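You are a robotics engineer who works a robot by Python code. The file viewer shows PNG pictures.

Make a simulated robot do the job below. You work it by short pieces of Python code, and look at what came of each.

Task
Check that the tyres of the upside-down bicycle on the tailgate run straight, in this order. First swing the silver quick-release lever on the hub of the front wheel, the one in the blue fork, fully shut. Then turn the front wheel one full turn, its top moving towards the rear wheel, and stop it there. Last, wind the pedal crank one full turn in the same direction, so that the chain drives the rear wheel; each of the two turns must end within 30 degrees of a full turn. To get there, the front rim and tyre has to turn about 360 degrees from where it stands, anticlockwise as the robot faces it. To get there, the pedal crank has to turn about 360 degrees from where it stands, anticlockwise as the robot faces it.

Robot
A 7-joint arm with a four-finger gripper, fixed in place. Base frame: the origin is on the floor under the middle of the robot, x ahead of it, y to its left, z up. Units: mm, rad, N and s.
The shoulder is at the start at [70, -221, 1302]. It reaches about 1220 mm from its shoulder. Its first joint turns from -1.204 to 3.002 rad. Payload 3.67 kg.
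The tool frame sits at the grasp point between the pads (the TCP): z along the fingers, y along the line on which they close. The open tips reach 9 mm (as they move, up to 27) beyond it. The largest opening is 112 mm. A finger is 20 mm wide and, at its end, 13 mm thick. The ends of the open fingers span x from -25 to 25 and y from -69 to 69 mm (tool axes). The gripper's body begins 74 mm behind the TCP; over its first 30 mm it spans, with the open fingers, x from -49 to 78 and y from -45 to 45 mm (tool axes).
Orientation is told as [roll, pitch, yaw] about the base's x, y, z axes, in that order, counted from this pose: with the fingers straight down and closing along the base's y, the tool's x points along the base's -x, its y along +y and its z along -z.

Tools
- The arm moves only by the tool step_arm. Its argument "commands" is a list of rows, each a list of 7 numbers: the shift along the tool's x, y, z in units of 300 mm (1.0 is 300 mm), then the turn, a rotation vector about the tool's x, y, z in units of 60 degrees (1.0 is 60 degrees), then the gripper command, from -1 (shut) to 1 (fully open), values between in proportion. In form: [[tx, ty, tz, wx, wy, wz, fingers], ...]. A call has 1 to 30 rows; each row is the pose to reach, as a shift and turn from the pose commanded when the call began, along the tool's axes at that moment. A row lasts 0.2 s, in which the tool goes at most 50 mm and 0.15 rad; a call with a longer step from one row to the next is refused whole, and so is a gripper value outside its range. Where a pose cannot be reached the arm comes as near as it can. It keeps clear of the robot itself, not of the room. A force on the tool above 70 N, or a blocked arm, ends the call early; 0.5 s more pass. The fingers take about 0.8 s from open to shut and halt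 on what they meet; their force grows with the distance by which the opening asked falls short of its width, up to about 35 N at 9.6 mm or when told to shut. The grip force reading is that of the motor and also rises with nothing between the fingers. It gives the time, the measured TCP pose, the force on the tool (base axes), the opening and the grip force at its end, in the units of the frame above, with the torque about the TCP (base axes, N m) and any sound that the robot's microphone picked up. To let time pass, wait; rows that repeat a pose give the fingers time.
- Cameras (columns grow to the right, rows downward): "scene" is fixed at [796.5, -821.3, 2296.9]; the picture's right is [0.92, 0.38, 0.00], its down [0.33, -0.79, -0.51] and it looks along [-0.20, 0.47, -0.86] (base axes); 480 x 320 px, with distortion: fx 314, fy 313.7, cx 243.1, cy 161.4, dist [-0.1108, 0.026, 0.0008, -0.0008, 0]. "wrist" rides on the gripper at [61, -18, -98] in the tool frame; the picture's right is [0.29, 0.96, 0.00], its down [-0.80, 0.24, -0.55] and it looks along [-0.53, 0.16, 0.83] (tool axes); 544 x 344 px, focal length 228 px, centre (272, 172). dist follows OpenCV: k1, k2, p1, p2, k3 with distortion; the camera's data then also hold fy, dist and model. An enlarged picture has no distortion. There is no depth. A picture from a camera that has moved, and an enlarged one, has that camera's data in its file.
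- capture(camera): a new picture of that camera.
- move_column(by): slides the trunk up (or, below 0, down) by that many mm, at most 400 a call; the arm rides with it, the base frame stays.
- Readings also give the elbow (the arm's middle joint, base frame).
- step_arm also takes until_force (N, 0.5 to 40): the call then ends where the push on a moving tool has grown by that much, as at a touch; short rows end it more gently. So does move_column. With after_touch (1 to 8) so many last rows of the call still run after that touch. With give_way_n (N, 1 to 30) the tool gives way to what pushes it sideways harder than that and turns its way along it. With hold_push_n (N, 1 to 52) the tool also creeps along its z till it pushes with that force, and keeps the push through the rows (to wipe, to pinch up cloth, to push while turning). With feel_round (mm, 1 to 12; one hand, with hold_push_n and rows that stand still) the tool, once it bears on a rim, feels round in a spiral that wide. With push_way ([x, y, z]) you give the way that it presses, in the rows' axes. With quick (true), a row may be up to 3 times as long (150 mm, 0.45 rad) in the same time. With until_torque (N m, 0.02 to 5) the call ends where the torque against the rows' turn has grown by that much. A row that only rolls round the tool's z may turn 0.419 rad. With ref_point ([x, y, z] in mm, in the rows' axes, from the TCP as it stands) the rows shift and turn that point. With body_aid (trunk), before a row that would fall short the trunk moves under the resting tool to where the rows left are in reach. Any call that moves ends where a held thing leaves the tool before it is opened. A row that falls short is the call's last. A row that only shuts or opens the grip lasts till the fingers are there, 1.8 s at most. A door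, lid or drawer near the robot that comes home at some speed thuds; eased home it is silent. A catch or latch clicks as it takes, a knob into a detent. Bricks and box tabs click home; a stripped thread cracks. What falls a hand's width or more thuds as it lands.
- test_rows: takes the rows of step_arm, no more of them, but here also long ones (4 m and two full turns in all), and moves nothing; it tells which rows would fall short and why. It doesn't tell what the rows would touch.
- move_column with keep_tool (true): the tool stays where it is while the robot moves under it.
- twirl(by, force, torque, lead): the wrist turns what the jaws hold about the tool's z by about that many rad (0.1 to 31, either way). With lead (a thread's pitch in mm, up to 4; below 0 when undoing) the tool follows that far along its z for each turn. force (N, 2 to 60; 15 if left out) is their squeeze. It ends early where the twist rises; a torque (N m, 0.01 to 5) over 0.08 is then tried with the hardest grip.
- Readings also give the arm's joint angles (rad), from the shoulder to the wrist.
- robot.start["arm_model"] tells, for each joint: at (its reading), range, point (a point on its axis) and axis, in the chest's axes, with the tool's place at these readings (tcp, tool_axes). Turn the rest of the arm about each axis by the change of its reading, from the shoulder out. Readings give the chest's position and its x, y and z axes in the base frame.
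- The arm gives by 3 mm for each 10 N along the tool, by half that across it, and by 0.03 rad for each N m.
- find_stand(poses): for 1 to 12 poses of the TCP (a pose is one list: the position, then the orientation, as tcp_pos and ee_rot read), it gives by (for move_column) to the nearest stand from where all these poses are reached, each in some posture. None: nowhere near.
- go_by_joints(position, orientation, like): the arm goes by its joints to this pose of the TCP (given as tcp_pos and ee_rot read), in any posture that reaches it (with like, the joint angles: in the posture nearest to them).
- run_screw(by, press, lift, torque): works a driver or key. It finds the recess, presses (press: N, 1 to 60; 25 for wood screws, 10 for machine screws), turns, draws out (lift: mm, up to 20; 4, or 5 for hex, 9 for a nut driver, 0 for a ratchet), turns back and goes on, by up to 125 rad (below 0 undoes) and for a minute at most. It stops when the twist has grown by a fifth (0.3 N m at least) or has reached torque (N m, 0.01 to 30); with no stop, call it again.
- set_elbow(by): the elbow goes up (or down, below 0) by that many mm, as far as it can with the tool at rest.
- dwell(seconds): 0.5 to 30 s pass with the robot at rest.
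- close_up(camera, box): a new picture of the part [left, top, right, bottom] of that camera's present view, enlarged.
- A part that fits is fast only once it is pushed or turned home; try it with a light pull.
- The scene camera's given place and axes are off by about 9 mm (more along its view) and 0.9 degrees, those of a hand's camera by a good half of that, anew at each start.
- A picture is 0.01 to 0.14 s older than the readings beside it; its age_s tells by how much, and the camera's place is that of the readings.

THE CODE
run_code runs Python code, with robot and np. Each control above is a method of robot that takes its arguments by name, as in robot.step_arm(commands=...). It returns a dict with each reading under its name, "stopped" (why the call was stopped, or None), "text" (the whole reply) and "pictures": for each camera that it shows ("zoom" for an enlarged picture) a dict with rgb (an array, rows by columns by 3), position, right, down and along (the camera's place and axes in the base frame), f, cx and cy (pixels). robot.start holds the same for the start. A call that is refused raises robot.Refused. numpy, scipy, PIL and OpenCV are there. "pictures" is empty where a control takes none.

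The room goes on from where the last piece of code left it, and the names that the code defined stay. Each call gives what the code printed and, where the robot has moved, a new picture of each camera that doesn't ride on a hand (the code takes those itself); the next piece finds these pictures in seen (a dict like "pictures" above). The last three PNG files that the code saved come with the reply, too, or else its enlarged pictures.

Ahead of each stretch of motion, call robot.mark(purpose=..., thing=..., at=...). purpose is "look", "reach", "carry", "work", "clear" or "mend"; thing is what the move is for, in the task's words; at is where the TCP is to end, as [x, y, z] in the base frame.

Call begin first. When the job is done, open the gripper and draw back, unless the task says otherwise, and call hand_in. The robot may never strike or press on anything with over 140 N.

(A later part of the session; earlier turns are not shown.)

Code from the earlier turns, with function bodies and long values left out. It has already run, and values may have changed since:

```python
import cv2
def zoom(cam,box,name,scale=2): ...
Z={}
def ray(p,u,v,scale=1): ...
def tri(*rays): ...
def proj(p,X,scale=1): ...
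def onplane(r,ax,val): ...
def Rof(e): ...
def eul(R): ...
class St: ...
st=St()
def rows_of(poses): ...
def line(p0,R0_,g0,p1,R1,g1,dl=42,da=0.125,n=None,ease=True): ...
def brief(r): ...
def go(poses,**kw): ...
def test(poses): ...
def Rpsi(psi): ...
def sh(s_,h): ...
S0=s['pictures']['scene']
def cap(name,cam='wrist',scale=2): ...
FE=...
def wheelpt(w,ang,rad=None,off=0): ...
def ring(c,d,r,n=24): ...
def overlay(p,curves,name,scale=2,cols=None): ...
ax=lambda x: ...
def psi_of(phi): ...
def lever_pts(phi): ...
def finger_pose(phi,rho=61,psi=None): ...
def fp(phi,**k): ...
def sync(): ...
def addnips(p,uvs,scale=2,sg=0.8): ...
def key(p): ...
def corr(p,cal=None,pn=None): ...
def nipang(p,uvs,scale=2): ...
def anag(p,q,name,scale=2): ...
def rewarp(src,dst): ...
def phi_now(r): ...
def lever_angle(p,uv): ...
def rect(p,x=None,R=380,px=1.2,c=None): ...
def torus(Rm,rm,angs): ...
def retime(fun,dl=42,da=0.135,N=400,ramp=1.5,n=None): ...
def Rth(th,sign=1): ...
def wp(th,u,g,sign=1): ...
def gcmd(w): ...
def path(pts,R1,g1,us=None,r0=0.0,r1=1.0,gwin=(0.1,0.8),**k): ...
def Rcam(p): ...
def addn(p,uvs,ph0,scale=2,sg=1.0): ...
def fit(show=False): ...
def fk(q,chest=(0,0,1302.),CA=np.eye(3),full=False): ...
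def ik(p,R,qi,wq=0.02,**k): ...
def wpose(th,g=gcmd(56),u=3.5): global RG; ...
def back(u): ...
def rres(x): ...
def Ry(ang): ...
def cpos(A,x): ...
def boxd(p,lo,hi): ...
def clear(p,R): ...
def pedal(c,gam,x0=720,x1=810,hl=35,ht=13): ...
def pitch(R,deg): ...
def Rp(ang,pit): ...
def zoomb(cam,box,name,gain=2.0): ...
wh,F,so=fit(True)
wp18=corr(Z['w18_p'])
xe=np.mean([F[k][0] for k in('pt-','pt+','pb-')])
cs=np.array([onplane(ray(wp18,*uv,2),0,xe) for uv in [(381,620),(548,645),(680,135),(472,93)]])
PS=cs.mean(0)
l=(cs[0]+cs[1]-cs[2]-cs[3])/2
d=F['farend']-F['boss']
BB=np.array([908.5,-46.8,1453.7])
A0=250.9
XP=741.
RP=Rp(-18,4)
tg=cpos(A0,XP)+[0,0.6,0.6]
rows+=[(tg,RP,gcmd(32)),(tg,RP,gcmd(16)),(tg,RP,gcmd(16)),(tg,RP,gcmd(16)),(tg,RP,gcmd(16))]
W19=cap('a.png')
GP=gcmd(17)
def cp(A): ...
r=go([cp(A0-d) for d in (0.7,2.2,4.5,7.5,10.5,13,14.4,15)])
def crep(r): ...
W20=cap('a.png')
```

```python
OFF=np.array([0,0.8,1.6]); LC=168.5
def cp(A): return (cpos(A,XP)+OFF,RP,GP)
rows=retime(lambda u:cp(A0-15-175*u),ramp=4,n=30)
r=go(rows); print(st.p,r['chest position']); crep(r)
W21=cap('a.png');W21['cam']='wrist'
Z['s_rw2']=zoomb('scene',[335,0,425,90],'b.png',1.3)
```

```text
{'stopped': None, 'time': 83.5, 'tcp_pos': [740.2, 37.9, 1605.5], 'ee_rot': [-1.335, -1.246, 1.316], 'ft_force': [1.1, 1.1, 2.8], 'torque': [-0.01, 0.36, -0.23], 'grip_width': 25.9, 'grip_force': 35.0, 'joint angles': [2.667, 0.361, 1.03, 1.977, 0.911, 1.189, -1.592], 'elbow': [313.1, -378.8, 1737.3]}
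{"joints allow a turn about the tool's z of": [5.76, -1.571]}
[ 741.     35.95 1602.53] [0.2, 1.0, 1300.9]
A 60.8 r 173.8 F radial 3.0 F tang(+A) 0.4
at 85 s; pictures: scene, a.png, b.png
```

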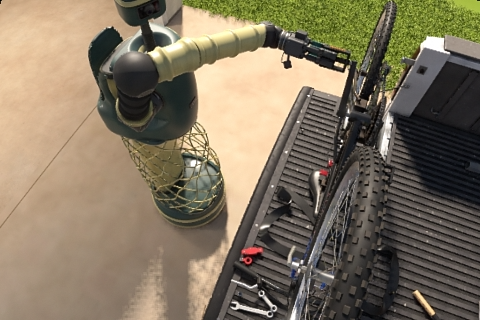

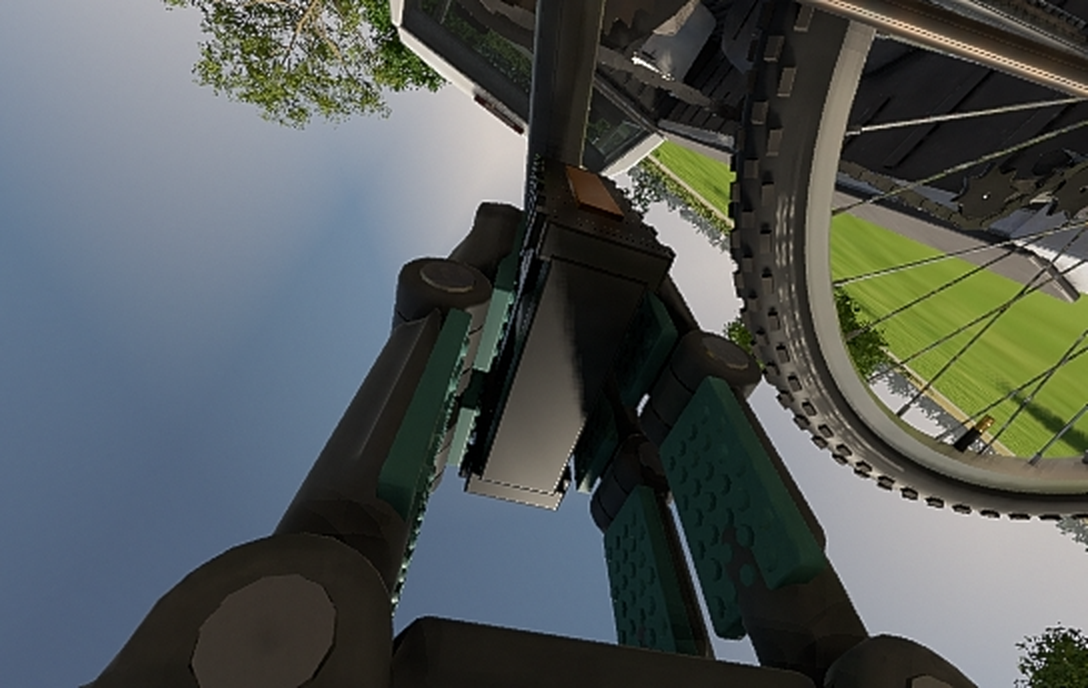

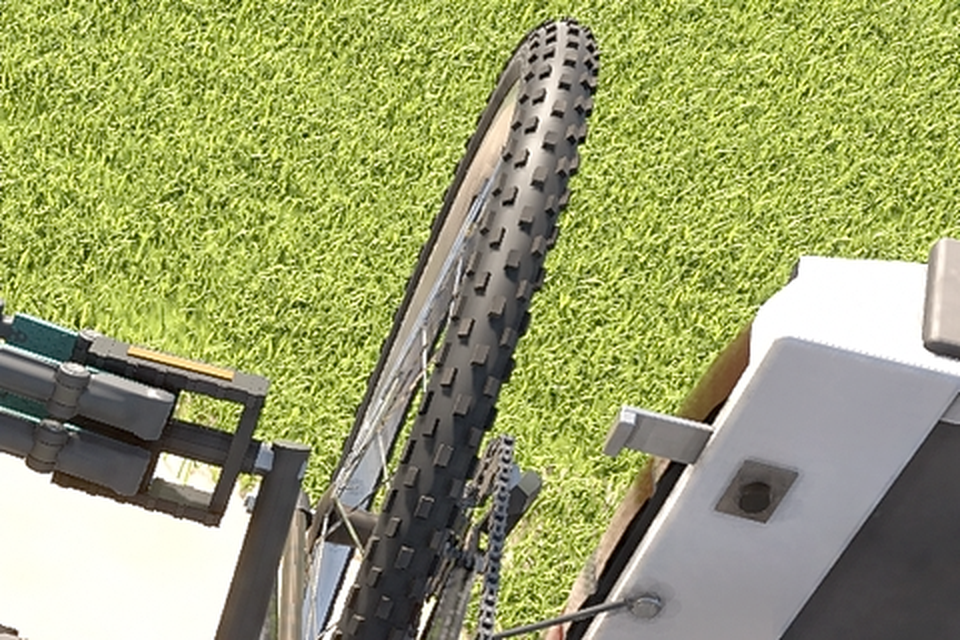

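```python
OFF=np.array([0,1.0,2.4])
rows=retime(lambda u:cp(A0-190-170*u),ramp=4,n=30)
r=go(rows); print(st.p,r['chest position']); crep(r)
W22=cap('a.png');W22['cam']='wrist'
anag(W19,W22,'b.png')
```

```text
{'stopped': None, 'time': 92.9, 'tcp_pos': [740.0, -101.2, 1294.4], 'ee_rot': [-1.375, -1.25, 1.372], 'ft_force': [-4.4, -1.4, -5.5], 'torque': [0.01, -0.35, 0.3], 'grip_width': 25.9, 'grip_force': 35.0, 'joint angles': [2.424, 0.44, 0.621, 2.325, 0.269, 1.377, -1.079], 'elbow': [410.1, -421.1, 1645.1]}
{"joints allow a turn about the tool's z of": [5.76, -1.745]}
[ 741.   -100.94 1296.88] [-0.0, -1.2, 1303.1]
A 251.1 r 168.3 F radial 5.7 F tang(+A) 0.5
at 93 s; pictures: scene, a.png, b.png
```

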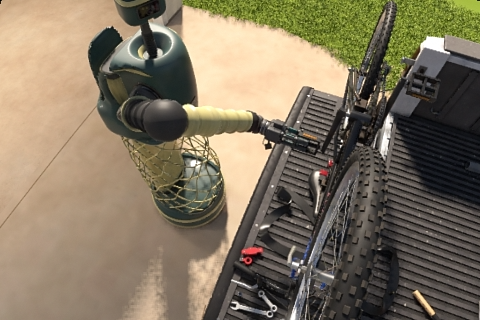

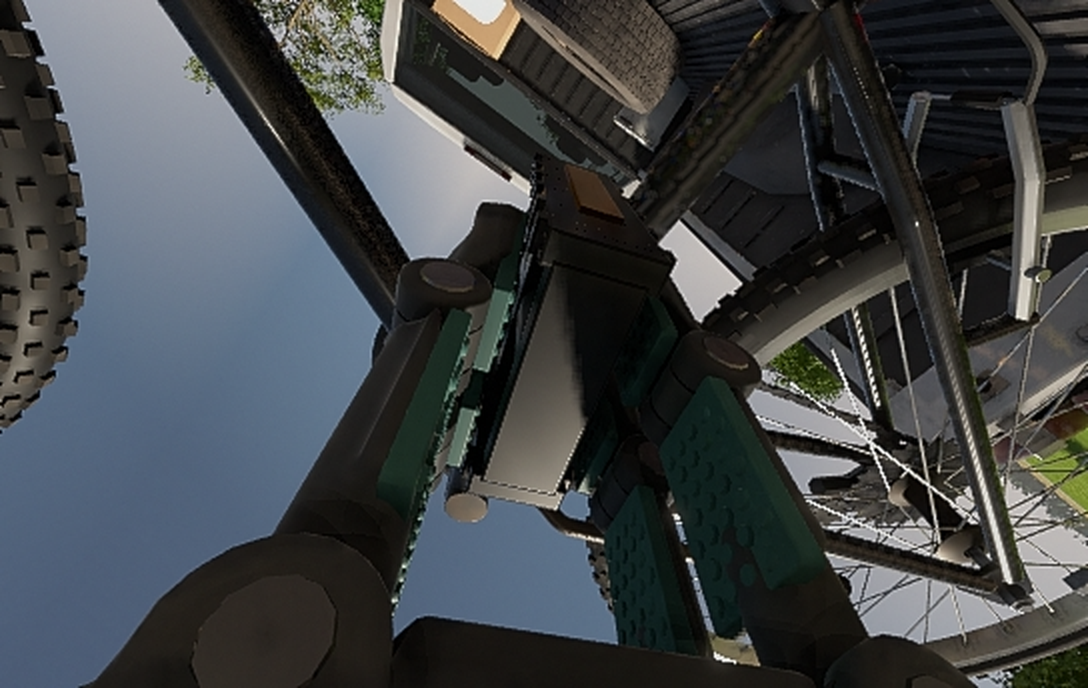

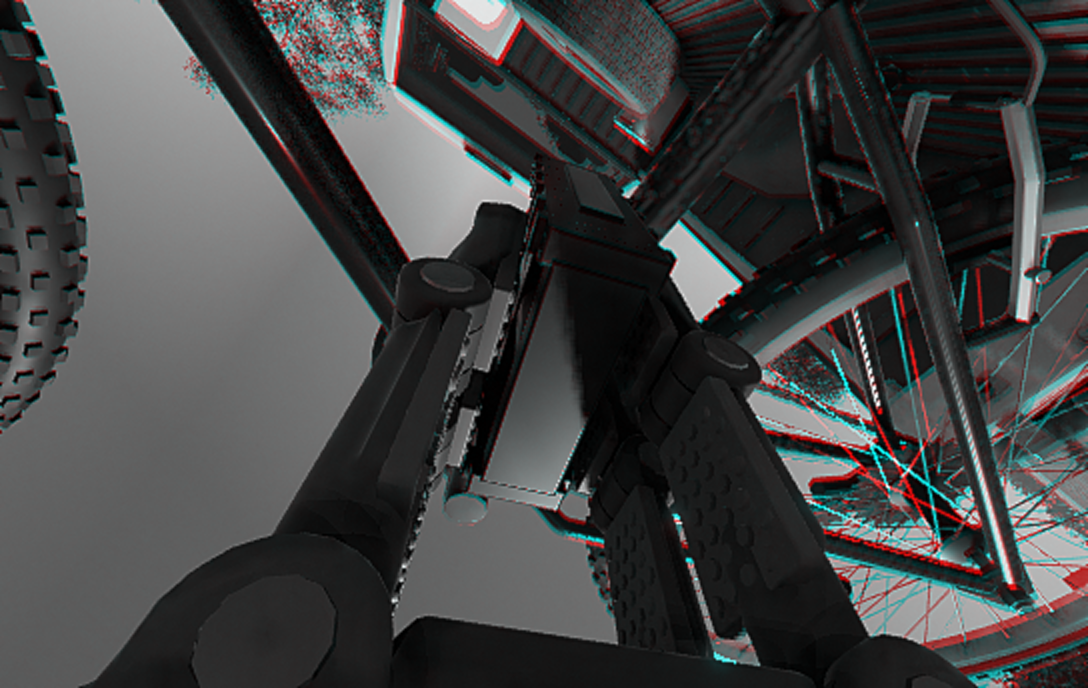

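```python
p0=st.p+[0,-0.5,-2]; R_=st.R.copy()
pe=np.array([600,-200,1290.]); Re=pitch(R_,36)
rows=[(p0,R_,gcmd(28)),(p0,R_,gcmd(46)),(p0+[-4,0,0],R_,gcmd(62)),(p0+[-22,0,1],R_,gcmd(74)),(p0+[-46,0,2],R_,gcmd(86))]
sv=(st.p,st.R,st.g); st.p,st.R,st.g=rows[-1]
more=path([[672,-104,1295],[645,-130,1293],pe],Re,1.0,dl=32,da=0.11,gwin=(0.0,0.5),ramp=1.0)
st.p,st.R,st.g=sv
rows+=more
print(len(rows),[np.round(clear(p_,R__)[0]) for p_,R__,_ in more])
t=test(rows)
if 'every row' in t['text']:
    robot.mark(purpose='clear',thing='pedal crank',at=[float(v) for v in pe])
    r=go(rows); print(r['chest position'])
    Z['s_c3']=zoomb('scene',[285,50,450,160],'a.png',1.0)
    Z['s_l3']=zoomb('scene',[245,235,335,295],'b.png',1.0)
    anag(Z['s_crank2'],Z['s_c3'],'a.png'); anag(Z['s_2'],Z['s_l3'],'b.png')
```

```text
12 [np.float64(25.0), np.float64(41.0), np.float64(51.0), np.float64(65.0), np.float64(79.0), np.float64(92.0), np.float64(98.0)]
would fall short: row 9, 10 (row 9: joint 4 at its end (1 is at the shoulder); short by 13.0 mm and 0.052 rad; another posture of the arm reaches the last pose; with body_aid the robot looks for a place from which the rows are in reach)
at 95 s; pictures: scene
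```

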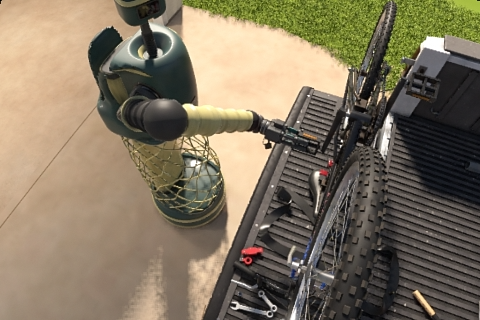

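```python
rows=[(p0,R_,gcmd(28)),(p0,R_,gcmd(46)),(p0+[-4,0,0],R_,gcmd(62)),(p0+[-22,0,1],R_,gcmd(74)),(p0+[-46,0,1],R_,gcmd(86))]
w0=p0+[-62,0,0]-221*R_[:,2]
for u in (0.03,0.15,0.31,0.47,0.63,0.78,0.92,1.0):
    Rk=pitch(R_,44*u); wk=w0+np.array([-14,-30,85])*u
    rows.append((wk+221*Rk[:,2],Rk,min(1,gcmd(96+60*u))))
pe=rows[-1][0]; print(pe,[float(np.round(clear(p_,R__)[0])) for p_,R__,_ in rows[5:]])
t=test(rows)
if 'every row' in t['text']:
    robot.mark(purpose='clear',thing='pedal crank',at=[float(v) for v in pe])
    r=go(rows); print(r['chest position'])
    Z['s_c3']=zoomb('scene',[285,50,450,160],'a.png',1.0)
    Z['s_l3']=zoomb('scene',[245,235,335,295],'b.png',1.0)
    anag(Z['s_crank2'],Z['s_c3'],'a.png'); anag(Z['s_2'],Z['s_l3'],'b.png')
```

```text
[ 592.94 -131.44 1230.85] [28.0, 32.0, 38.0, 47.0, 59.0, 72.0, 88.0, 99.0]
every row is in reach
{'stopped': None, 'time': 100.7, 'tcp_pos': [593.2, -132.1, 1229.4], 'ee_rot': [-0.288, -0.686, 0.408], 'ft_force': [0.0, -0.9, 0.2], 'torque': [-0.03, -0.02, 0.02], 'grip_width': 112.0, 'grip_force': 0.1, 'joint angles': [2.674, 0.548, 0.623, 2.478, 1.145, 0.894, -1.524], 'elbow': [305.6, -475.2, 1695.4]}
{"joints allow a turn about the tool's z of": [4.887, -2.269]}
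[1.3, -1.4, 1302.7]
at 101 s; pictures: scene, a.png, b.png
```

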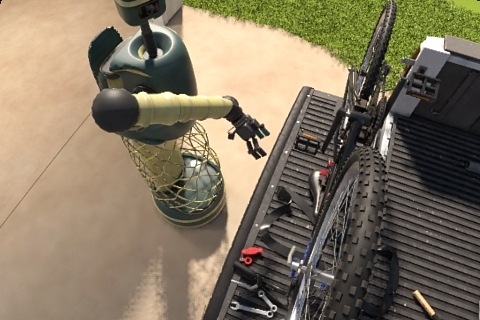

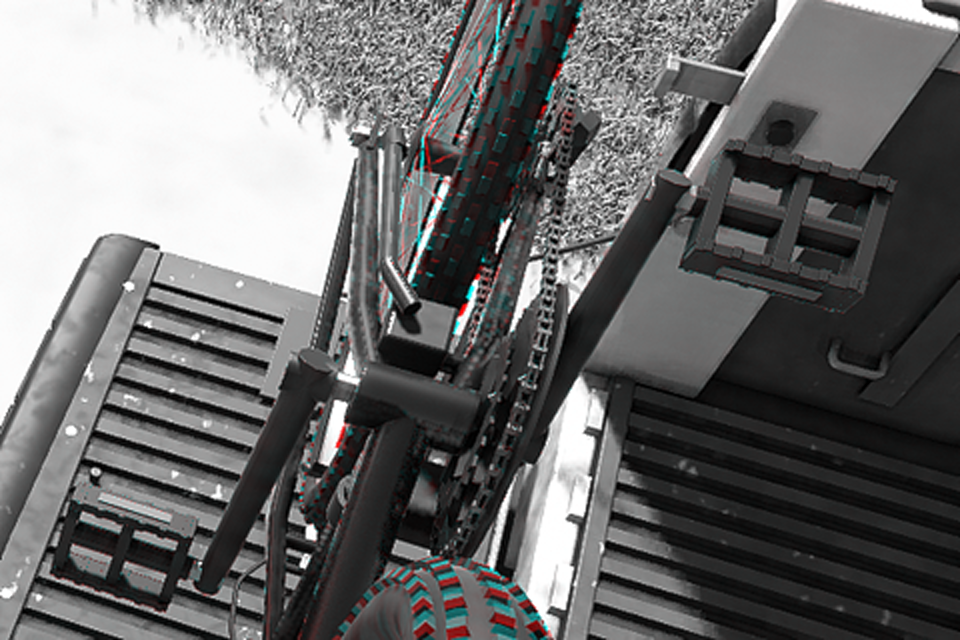

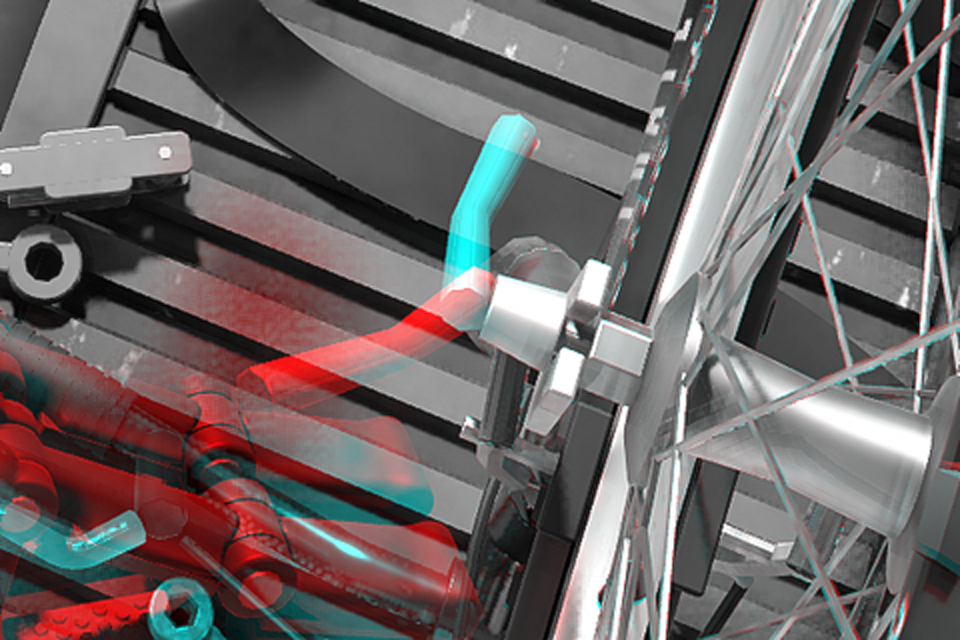

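```python
ims=[Z['s_rw0'],Z['s_rw1'],Z['s_rw2']]
for k in range(8):
    p=robot.close_up(camera='scene',box=[335,0,425,90])['pictures']['zoom']; p['cam']='scene'; ims.append(p)
    rr=robot.dwell(seconds=1.5)
g=[cv2.GaussianBlur(cv2.cvtColor(p['rgb'],cv2.COLOR_RGB2GRAY),(5,5),0).astype(float) for p in ims]
print('change between frames',[round(np.abs(g[i+1]-g[i])[60:280,190:270].mean(),1) for i in range(3,len(g)-1)])
def edge(p):
    a_=p['rgb'].astype(int); green=(a_[...,1]-a_[...,2]>35)&(a_[...,1]>a_[...,0]); o=[]
    for v in range(90,170):
        gm=np.convolve(green[v],np.ones(3),'same')>0; u=245
        u0=int(285-(v-50)*0.28)-14
        while u0<330 and not gm[u0]: u0+=1
        o.append(u0)
    return np.mean(o)
E=np.array([edge(p) for p in ims]); print('rear tyre edge mm',((E-E.mean())*1180/ims[0]['f']).round(1))
Z['s_c4']=zoomb('scene',[285,50,450,160],'a.png',1.0); anag(Z['s_crank2'],Z['s_c4'],'a.png')
Z['s_l4']=zoomb('scene',[245,235,335,295],'b.png',1.0); print(lever_angle(Z['s_l4'],(517,136)))
Sn=cap('c.png','scene'); anag(S0,Sn,'c.png')
anag(Z['s_15'],Z['s_l4'],'b.png')
```

```text
change between frames [np.float64(0.3), np.float64(0.3), np.float64(0.3), np.float64(0.3), np.float64(0.3), np.float64(0.3), np.float64(0.3)]
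rear tyre edge mm [-0.1 -0.3 -0.2  0.1  0.1  0.1  0.1  0.1  0.1  0.1  0.1]
(np.float64(180.71792294099146), np.float64(71.59101749530194))
at 113 s; pictures: scene, a.png, c.png, b.png
```

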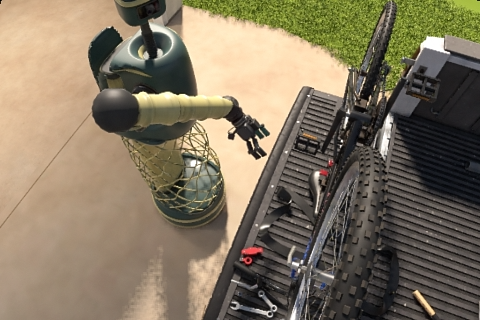

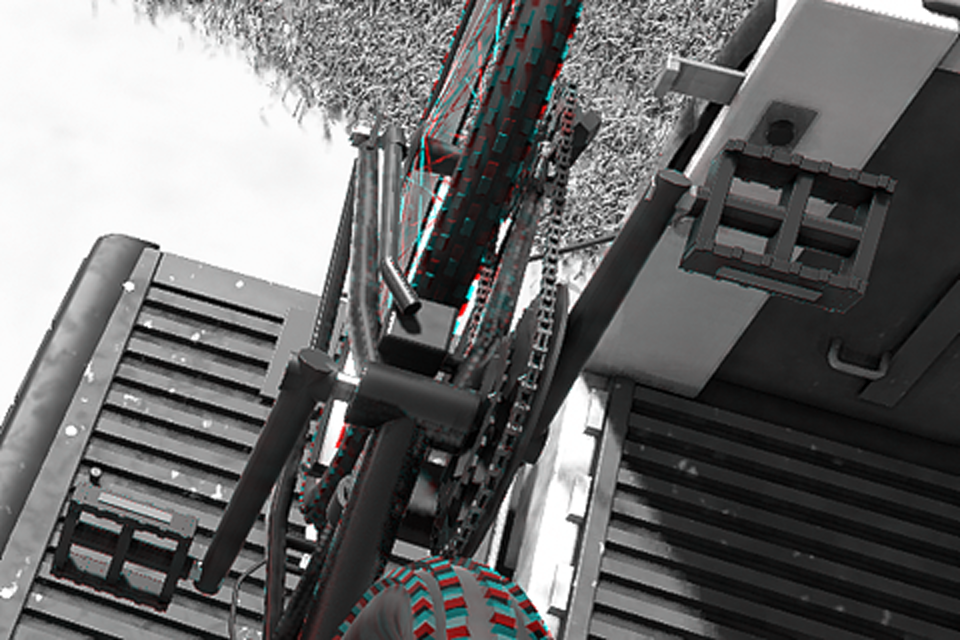

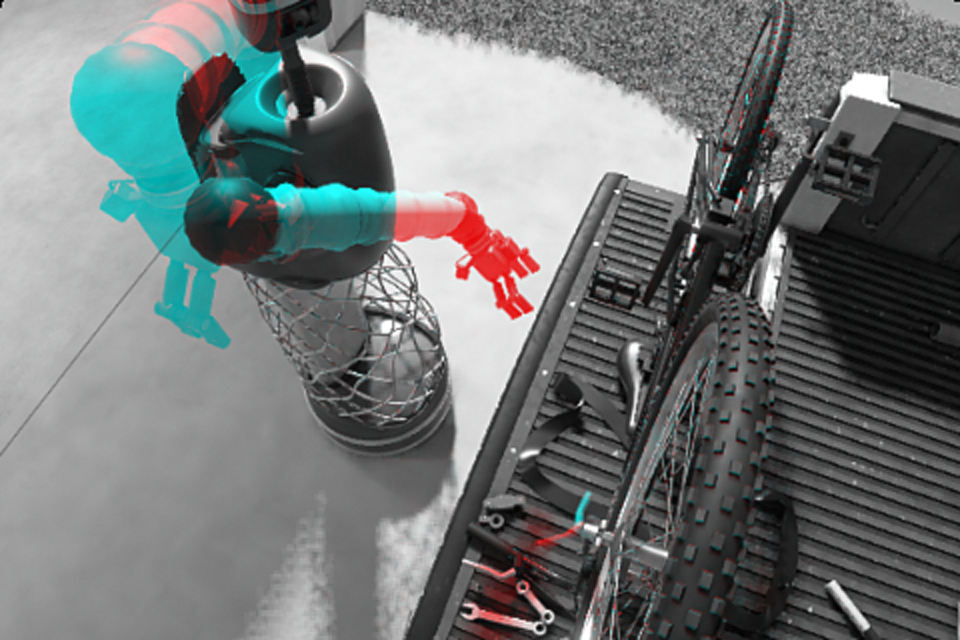

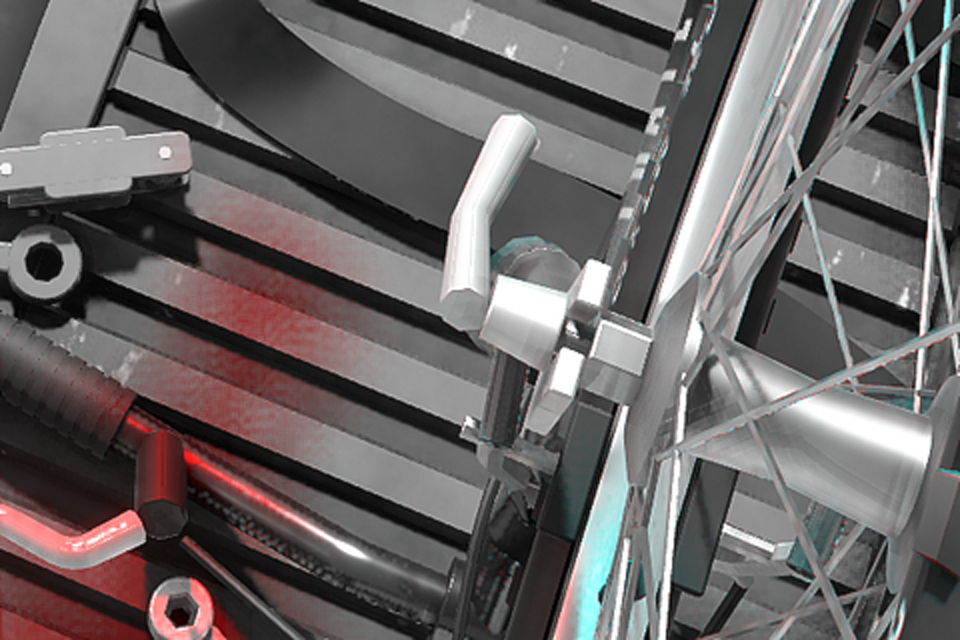

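Request:
hand_in()

```text
Handed in.
```

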